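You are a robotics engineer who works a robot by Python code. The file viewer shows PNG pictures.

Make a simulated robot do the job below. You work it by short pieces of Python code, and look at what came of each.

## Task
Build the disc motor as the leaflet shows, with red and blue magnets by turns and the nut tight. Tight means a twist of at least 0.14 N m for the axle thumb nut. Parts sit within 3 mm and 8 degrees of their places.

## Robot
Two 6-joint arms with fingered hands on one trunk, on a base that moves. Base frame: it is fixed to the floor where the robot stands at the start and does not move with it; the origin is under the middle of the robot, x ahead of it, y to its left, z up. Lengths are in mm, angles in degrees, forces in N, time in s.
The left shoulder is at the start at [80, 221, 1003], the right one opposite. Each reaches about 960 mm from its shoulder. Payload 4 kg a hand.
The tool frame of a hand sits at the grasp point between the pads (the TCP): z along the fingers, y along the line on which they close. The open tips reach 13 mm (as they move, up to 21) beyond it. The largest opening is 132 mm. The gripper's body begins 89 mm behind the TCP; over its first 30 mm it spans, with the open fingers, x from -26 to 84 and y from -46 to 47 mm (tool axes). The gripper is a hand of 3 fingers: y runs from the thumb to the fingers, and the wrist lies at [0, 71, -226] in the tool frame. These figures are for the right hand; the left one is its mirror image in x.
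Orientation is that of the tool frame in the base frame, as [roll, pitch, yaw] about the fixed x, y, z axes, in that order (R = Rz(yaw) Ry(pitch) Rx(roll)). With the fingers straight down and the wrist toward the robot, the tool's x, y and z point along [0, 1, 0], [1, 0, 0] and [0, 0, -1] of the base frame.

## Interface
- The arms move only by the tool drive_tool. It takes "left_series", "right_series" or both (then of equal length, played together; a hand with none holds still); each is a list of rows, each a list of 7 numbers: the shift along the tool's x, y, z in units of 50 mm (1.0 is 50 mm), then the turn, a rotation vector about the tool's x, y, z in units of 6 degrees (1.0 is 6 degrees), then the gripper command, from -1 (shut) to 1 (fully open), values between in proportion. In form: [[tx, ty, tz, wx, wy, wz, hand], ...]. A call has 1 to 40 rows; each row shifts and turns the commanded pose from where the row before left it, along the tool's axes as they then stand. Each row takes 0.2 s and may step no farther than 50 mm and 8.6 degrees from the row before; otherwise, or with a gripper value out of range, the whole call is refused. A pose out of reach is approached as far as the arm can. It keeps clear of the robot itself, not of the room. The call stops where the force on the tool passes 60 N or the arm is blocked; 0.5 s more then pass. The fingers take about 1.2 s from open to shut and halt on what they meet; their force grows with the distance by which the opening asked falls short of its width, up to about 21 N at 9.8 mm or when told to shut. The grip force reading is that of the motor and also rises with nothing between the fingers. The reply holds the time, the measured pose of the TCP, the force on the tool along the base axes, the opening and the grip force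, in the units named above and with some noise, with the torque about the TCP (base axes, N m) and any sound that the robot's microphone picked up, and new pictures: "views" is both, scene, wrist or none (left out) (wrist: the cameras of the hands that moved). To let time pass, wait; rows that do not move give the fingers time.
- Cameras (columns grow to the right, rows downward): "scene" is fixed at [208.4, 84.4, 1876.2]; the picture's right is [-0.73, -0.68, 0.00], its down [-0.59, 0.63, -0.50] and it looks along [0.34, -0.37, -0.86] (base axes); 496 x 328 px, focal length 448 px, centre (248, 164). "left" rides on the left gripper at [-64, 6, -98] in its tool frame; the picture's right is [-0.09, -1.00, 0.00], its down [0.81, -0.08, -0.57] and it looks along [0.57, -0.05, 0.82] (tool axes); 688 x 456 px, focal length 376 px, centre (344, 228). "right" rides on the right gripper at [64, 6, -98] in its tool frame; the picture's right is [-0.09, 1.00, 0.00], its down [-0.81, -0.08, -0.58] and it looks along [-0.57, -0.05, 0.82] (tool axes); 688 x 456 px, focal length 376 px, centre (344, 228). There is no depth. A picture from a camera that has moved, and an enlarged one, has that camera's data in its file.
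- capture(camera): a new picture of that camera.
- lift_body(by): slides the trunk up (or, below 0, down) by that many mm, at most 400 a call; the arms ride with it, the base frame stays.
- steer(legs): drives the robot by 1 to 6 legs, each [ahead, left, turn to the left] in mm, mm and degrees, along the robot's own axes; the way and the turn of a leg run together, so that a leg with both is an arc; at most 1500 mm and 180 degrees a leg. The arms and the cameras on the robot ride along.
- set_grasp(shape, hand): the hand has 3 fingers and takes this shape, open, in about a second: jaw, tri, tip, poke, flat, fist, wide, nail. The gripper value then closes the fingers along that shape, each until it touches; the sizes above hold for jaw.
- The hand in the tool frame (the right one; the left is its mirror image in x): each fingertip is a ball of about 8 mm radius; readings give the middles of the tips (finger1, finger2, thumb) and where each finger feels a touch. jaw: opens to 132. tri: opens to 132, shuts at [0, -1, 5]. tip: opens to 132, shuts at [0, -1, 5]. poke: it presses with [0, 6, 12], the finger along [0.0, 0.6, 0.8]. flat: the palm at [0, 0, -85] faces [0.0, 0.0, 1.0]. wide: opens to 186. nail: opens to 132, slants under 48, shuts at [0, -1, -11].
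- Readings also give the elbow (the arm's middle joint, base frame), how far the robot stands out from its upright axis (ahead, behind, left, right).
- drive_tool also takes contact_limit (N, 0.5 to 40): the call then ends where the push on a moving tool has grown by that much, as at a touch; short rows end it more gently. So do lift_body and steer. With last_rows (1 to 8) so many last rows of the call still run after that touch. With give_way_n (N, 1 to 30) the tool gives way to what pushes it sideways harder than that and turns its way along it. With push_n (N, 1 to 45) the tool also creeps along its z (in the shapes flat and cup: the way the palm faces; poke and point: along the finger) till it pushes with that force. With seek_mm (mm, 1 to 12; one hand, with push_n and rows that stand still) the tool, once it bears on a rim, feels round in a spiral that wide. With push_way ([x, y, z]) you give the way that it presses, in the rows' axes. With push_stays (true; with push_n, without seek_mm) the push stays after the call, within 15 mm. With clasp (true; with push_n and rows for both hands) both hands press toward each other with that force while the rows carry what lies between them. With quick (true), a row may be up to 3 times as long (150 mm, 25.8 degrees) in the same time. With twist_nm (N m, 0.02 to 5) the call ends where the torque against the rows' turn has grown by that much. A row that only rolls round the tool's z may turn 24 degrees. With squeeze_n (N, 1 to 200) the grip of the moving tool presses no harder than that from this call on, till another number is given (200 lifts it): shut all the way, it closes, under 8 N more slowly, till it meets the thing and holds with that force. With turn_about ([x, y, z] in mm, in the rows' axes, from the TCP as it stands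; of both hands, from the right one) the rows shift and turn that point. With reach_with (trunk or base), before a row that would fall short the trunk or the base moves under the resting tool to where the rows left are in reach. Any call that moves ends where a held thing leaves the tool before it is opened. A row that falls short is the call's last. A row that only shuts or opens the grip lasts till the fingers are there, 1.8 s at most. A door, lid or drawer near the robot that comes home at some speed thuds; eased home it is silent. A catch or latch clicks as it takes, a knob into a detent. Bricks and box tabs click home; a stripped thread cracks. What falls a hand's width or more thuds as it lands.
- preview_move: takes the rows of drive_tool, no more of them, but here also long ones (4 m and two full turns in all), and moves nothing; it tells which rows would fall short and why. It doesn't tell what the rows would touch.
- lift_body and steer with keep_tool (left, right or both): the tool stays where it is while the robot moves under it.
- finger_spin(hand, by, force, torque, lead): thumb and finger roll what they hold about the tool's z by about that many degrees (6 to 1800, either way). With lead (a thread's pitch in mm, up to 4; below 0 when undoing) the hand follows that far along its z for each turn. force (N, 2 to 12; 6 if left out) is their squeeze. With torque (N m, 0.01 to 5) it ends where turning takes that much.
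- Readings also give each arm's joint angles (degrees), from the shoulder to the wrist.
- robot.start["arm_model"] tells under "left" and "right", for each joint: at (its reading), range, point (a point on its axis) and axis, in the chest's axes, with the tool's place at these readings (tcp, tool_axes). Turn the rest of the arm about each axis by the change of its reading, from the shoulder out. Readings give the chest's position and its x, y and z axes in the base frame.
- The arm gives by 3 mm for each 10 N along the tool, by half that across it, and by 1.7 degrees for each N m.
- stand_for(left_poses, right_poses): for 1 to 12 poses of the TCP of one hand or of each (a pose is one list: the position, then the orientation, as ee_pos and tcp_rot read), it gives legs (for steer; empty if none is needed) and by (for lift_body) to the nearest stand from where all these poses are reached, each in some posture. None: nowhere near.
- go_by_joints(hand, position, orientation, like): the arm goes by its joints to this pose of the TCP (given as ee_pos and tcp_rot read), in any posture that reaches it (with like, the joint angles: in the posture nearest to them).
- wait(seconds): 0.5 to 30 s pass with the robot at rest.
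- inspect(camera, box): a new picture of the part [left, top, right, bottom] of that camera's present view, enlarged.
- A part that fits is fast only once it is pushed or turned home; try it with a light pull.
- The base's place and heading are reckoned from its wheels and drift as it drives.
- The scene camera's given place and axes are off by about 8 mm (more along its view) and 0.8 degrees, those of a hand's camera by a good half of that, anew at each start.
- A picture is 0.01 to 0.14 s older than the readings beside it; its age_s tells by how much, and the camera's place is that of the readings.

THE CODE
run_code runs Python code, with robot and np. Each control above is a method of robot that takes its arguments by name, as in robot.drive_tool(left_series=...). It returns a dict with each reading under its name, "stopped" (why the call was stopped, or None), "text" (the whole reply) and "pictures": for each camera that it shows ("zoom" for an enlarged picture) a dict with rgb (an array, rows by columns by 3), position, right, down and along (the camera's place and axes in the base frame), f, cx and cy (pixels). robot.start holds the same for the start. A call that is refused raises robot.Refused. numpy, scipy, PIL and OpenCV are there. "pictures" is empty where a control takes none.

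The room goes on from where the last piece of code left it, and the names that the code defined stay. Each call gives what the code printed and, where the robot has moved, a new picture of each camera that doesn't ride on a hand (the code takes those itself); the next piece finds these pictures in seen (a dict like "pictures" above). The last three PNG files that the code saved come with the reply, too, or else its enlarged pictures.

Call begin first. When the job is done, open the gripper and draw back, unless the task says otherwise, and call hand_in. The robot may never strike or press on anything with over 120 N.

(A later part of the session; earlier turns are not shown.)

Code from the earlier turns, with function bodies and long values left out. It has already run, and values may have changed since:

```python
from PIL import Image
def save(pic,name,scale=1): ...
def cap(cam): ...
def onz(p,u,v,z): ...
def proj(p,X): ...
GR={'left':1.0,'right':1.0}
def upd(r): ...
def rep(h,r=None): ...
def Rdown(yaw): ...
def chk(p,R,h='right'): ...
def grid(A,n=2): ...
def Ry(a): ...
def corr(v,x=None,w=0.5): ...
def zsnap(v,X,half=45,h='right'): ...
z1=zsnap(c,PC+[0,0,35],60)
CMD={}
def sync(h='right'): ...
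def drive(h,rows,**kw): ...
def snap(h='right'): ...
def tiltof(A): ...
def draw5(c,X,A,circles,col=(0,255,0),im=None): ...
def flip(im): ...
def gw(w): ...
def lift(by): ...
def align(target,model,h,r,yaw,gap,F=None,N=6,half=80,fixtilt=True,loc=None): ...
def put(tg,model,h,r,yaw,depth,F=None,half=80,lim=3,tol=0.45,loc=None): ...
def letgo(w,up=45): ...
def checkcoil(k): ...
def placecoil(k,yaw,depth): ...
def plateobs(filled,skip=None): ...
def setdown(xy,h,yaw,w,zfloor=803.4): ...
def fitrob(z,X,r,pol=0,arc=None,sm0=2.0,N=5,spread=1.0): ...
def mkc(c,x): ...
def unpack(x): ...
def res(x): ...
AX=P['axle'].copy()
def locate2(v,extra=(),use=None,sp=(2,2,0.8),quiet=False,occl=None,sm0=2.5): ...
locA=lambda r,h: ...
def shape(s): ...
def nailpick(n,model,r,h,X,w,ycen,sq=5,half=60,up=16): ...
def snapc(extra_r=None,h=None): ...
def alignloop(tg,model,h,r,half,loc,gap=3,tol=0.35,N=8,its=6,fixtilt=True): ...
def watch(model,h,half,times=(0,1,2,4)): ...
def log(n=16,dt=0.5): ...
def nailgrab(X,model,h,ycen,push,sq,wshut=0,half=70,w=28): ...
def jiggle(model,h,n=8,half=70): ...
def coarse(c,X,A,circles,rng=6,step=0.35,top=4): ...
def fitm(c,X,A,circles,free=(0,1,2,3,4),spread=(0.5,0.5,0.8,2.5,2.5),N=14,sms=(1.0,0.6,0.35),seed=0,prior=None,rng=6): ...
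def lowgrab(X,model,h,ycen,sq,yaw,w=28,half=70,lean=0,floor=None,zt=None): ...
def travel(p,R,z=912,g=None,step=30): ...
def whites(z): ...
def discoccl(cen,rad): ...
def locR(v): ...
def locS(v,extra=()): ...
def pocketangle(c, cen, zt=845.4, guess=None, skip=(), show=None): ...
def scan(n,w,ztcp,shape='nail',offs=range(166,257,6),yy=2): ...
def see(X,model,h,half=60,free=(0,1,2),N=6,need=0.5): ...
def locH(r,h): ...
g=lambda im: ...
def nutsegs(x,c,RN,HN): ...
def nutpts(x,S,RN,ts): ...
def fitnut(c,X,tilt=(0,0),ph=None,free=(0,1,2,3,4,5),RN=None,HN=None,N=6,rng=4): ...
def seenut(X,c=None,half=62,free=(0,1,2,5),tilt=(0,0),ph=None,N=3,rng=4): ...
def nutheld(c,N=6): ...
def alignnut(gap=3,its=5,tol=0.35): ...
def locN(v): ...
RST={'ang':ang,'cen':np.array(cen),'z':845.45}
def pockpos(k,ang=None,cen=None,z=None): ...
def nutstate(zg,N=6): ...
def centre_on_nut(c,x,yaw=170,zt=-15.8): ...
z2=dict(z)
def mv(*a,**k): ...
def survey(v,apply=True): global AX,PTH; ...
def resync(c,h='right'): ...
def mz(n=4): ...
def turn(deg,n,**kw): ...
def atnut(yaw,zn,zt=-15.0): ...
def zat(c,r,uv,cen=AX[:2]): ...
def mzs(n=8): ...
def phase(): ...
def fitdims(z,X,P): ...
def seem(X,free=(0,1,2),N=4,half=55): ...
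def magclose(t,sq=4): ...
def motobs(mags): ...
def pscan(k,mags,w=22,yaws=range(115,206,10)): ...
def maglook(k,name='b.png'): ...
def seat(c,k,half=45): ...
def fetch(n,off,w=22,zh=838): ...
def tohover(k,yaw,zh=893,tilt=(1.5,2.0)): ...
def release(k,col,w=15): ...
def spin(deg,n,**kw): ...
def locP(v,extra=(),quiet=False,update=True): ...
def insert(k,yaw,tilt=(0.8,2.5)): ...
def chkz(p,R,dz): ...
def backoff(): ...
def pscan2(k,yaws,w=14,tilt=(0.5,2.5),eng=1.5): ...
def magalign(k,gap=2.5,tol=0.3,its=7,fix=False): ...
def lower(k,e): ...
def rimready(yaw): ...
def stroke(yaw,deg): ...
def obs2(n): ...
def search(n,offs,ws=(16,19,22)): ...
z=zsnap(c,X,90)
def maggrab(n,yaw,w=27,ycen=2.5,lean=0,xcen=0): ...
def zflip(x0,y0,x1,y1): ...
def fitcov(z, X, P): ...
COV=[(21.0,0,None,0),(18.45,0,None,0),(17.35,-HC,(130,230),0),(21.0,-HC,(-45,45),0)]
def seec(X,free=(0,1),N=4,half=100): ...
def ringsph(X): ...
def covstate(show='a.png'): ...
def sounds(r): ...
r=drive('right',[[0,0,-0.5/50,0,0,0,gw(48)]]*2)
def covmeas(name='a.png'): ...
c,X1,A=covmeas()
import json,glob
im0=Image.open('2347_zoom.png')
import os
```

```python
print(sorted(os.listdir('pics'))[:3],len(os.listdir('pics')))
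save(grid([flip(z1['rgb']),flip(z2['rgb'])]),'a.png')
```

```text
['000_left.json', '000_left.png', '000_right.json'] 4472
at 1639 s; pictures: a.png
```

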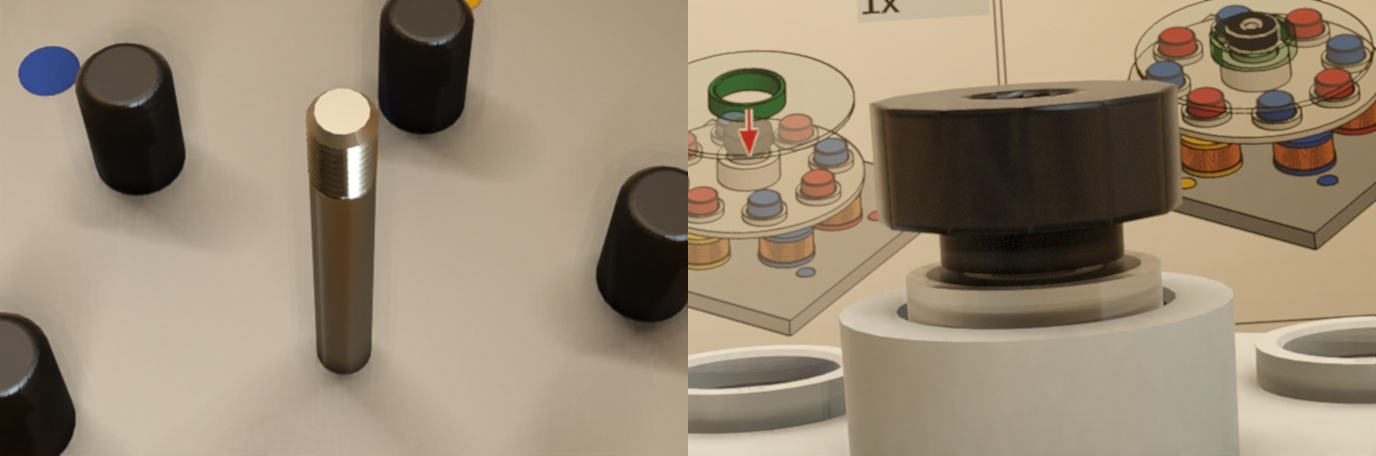

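```python
j=json.load(open('pics/2347_zoom.json'));print(j)
```

```text
{'position': [330.9, -548.2, 989.0], 'right': [0.2594, 0.965, -0.0403], 'down': [0.7971, -0.1903, 0.5731], 'along': [0.5453, -0.1807, -0.8185], 'f': 2252.1, 'cx': 532.5, 'cy': -250.6, 'age_s': 0.041}
at 1639 s; pictures: none, as the robot has not moved
```

```python
old={k:(np.array(v_) if isinstance(v_,list) else v_) for k,v_ in j.items()};old['rgb']=np.array(Image.open('pics/2347_zoom.png').convert('RGB'))
Xo=onz(old,*(403,76),872.4)+[0,0,1.9]
xo,A,sc,imo=fitnut(old,Xo,free=(0,1,2,5),rng=2);print('before',np.round(xo,2),xo[5]%30,sc)
c=locP(snap(),extra=ringsph(np.r_[RST['cen'],866.9]));z=zsnap(c,np.r_[AX[:2],872],48)
xn,A,sc,imn=fitnut(z,np.r_[AX[:2],874.3],free=(0,1,2,5),rng=2);print('now',np.round(xn,2),xn[5]%30,sc)
save(grid([imo,imn]),'a.png')
```

```text
before [ 435.49 -590.77  872.24    0.      0.     -1.82] 28.184263429649643 (55, 85)
located by pock0 pock1 pock2 pock3 pock4 pock5 pock6 pock7 dx [ 0.54 -0.66 -0.29 -0.02 -0.   -0.  ] rotor 109.2 [0.24 0.16] res px 0.03
now [ 432.63 -587.21  874.65    0.      0.     27.21] 27.206675764483517 (57, 85)
at 1640 s; pictures: scene, a.png
```

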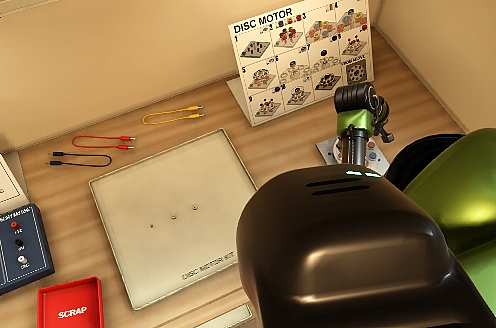

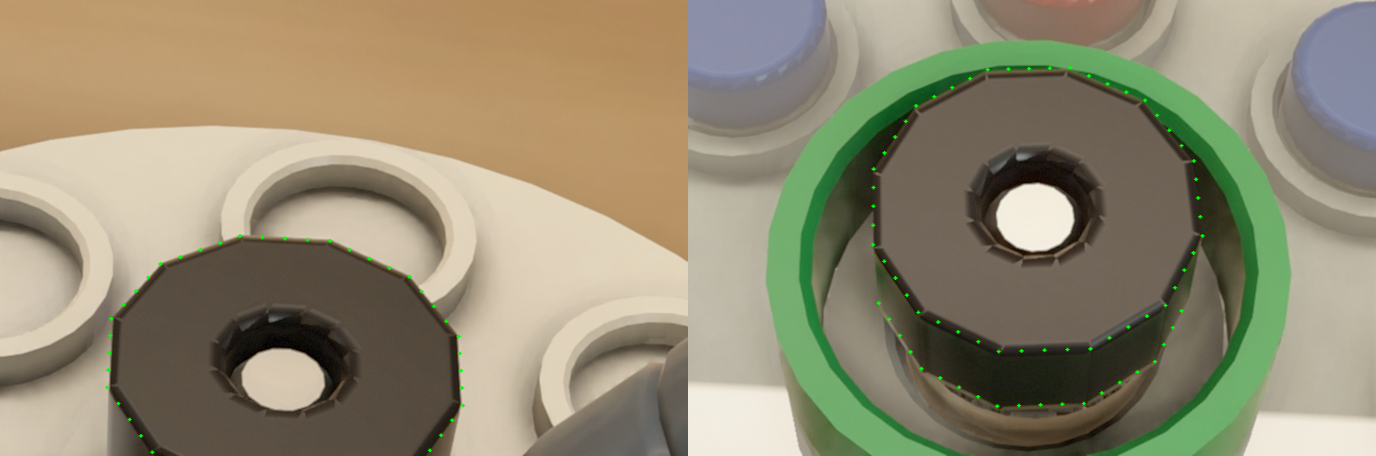

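```python
sync('right');mv(np.r_[CMD['right'][0][:2],925],step=12)
shape('jaw');GR['right']=1.0
u=np.array([np.cos(np.radians(145)),np.sin(np.radians(145))])
R=Rdown(145)@Ry(-28);p=np.r_[AX[:2]+u*115,875];print(chk(p,R),chk(np.r_[p[:2],925],R))
travel(p,R,z=925,g=1.0)
c=corr(snap());X=np.r_[AX[:2],845];z=zsnap(c,X,95);z3=zsnap(c,np.r_[AX[:2]+u*45,850],45);z4=zsnap(c,np.r_[AX[:2],860],45)
save(grid([flip(c['rgb']),flip(z['rgb']),flip(z3['rgb']),flip(z4['rgb'])]),'a.png')
```

```text
([55.0, -18.0, 116.0, -26.0, -58.0, -104.0], 'elbow z', 1064, 'depth', 171) ([55.0, -17.0, 123.0, -24.0, -65.0, -108.0], 'elbow z', 1063, 'depth', 175)
right pos [ 337.5 -521.8  874.7] rot [-179.9   28.2  144.7] F [-0.9 -1.3 -0.2] M [-0.03  0.05  0.  ] w 131.6 gf 0.1 stop None t 1645.9
at 1646 s; pictures: scene, a.png
```

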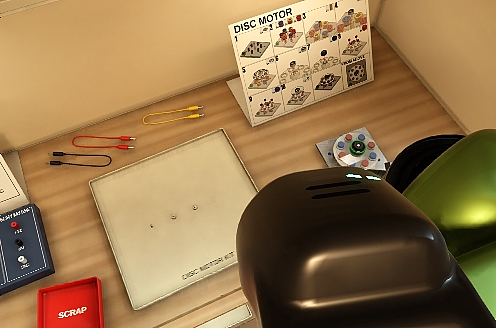

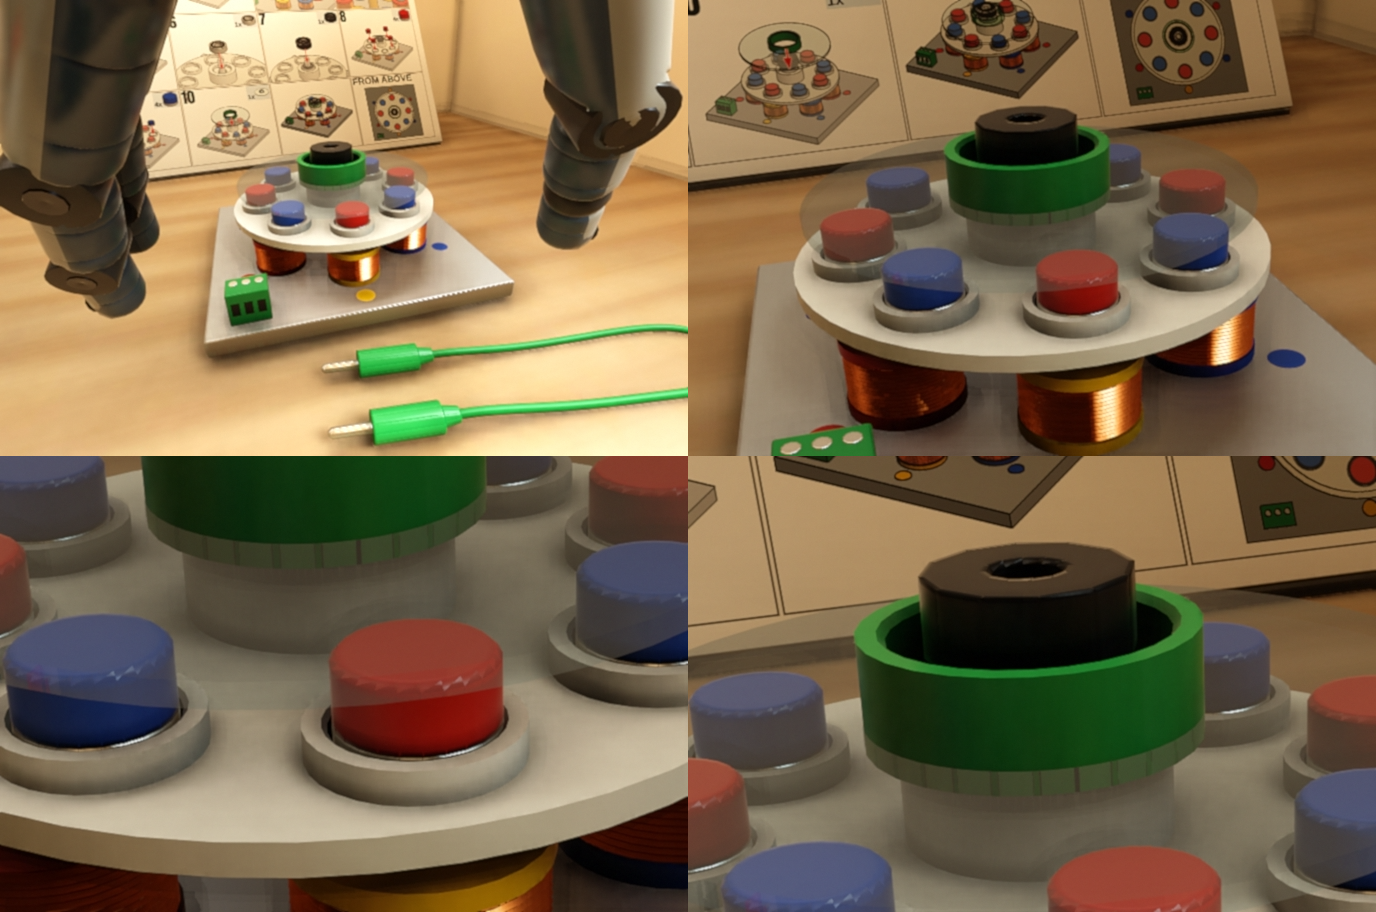

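```python
sync('right');mv(np.r_[CMD['right'][0][:2],950],step=15)
R=Rdown(165);p=np.r_[420,-560,1100];print(chk(p,R))
mv(np.r_[380,-540,1000],R,step=20,astep=4);mv(p,step=25)
lift(-110);rep('right')
upd(robot.wait(seconds=2))
s=robot.capture(camera='scene')['pictures']['scene']['rgb'];s0=robot.start['pictures']['scene']['rgb']
c=cap('right')
save(grid([s0,s]),'a.png',1.5);save(flip(c['rgb']),'b.png')
```

```text
([42.0, 20.0, 118.0, -33.0, -109.0, -146.0], 'elbow z', 1094, 'depth', 371)
trunk [144.5, 71.1, 1321.6] None
right pos [ 421.5 -560.4  990.4] rot [180.   -0.2 164.9] F [ 0.1 -0.2  0.1] M [ 0.04 -0.03  0.  ] w 131.6 gf 0.0 stop None t 1654.2
at 1656 s; pictures: scene, a.png, b.png
```

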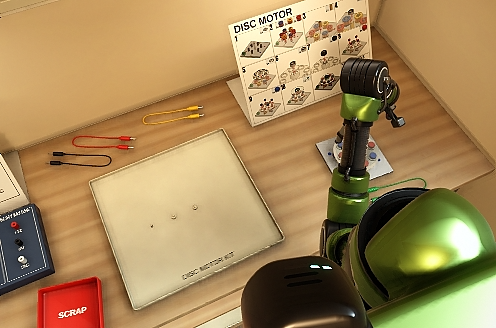

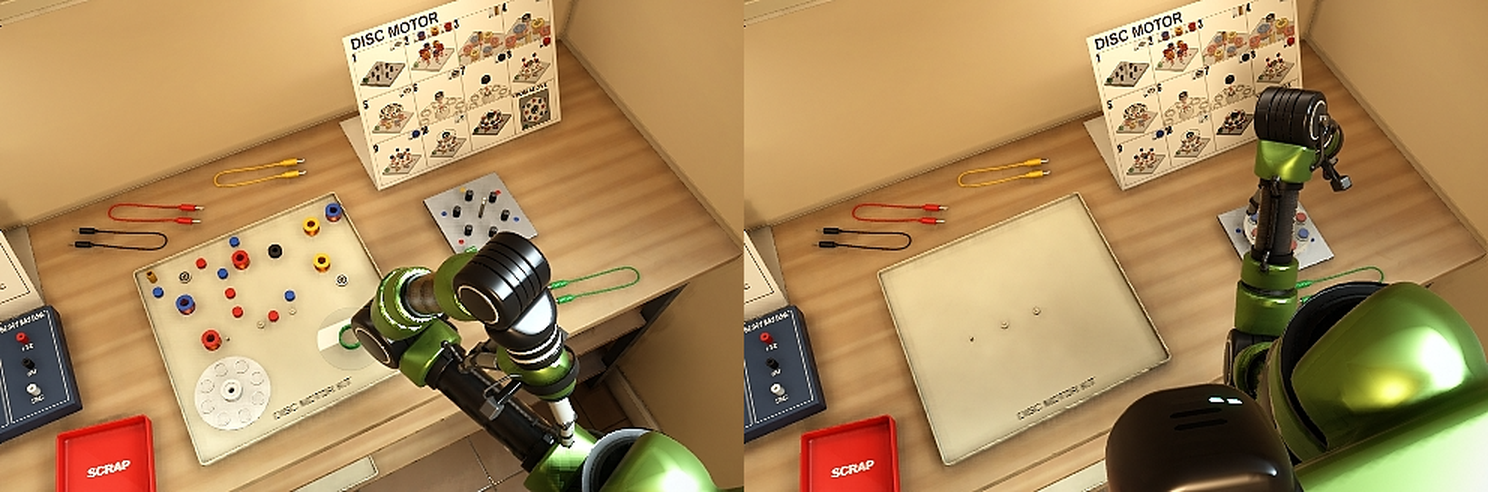

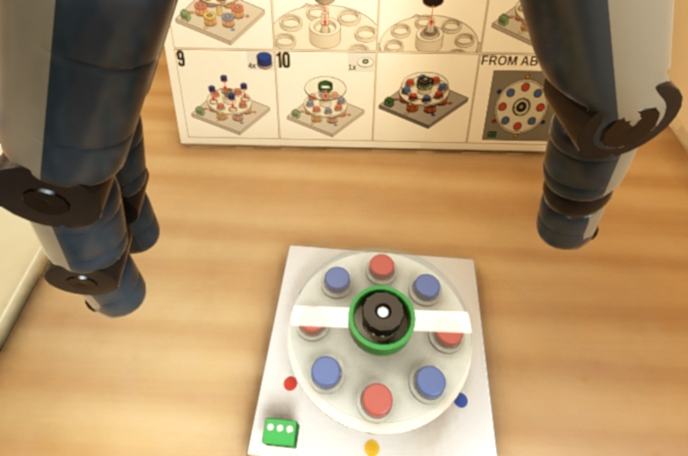

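```python
sync('right');R=Rdown(200);p=np.r_[520,-330,1010];print(chk(p,R))
travel(p,R,z=1010,g=1.0)
upd(robot.wait(seconds=3))
z=robot.inspect(camera='scene',box=[295,108,415,200])['pictures']['zoom'];save(z,'a.png')
```

```text
None
Traceback (most recent call last):
  File "code206", line 3, in <module>
    travel(p,R,z=1010,g=1.0)
    ~~~~~~^^^^^^^^^^^^^^^^^^
  File "code87", line 7, in travel
    if not k or not k2: raise Exception('no ik %s %s'%(k,k2))
                        ^^^^^^^^^^^^^^^^^^^^^^^^^^^^^^^^^^^^^
Exception: no ik None None
at 1657 s; pictures: scene
```

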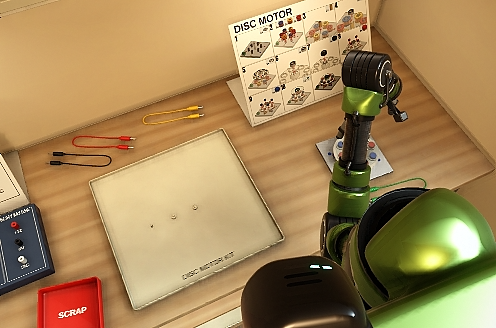

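```python
R=Rdown(205);p=np.r_[590,-300,960];print(chk(p,R))
if chk(p,R):
    travel(p,R,z=960,g=1.0)
    upd(robot.wait(seconds=3))
z=robot.inspect(camera='scene',box=[295,108,415,200])['pictures']['zoom'];save(z,'a.png')
```

```text
([1.0, 13.0, 123.0, -33.0, -107.0, -144.0], 'elbow z', 965, 'depth', 347)
right pos [ 589.9 -298.8  961.7] rot [-179.8   -0.1 -154.7] F [-0.3  0.2 -0.8] M [-0.04 -0.05  0.01] w 131.6 gf 0.1 stop None t 1659.8
at 1663 s; pictures: scene, a.png
```

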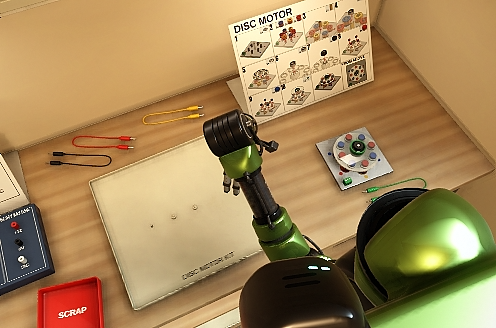

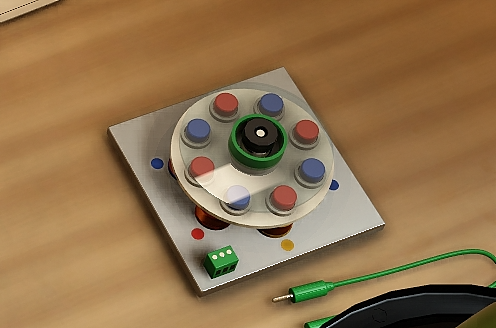

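Request:
hand_in()

```text
Handed in.
```

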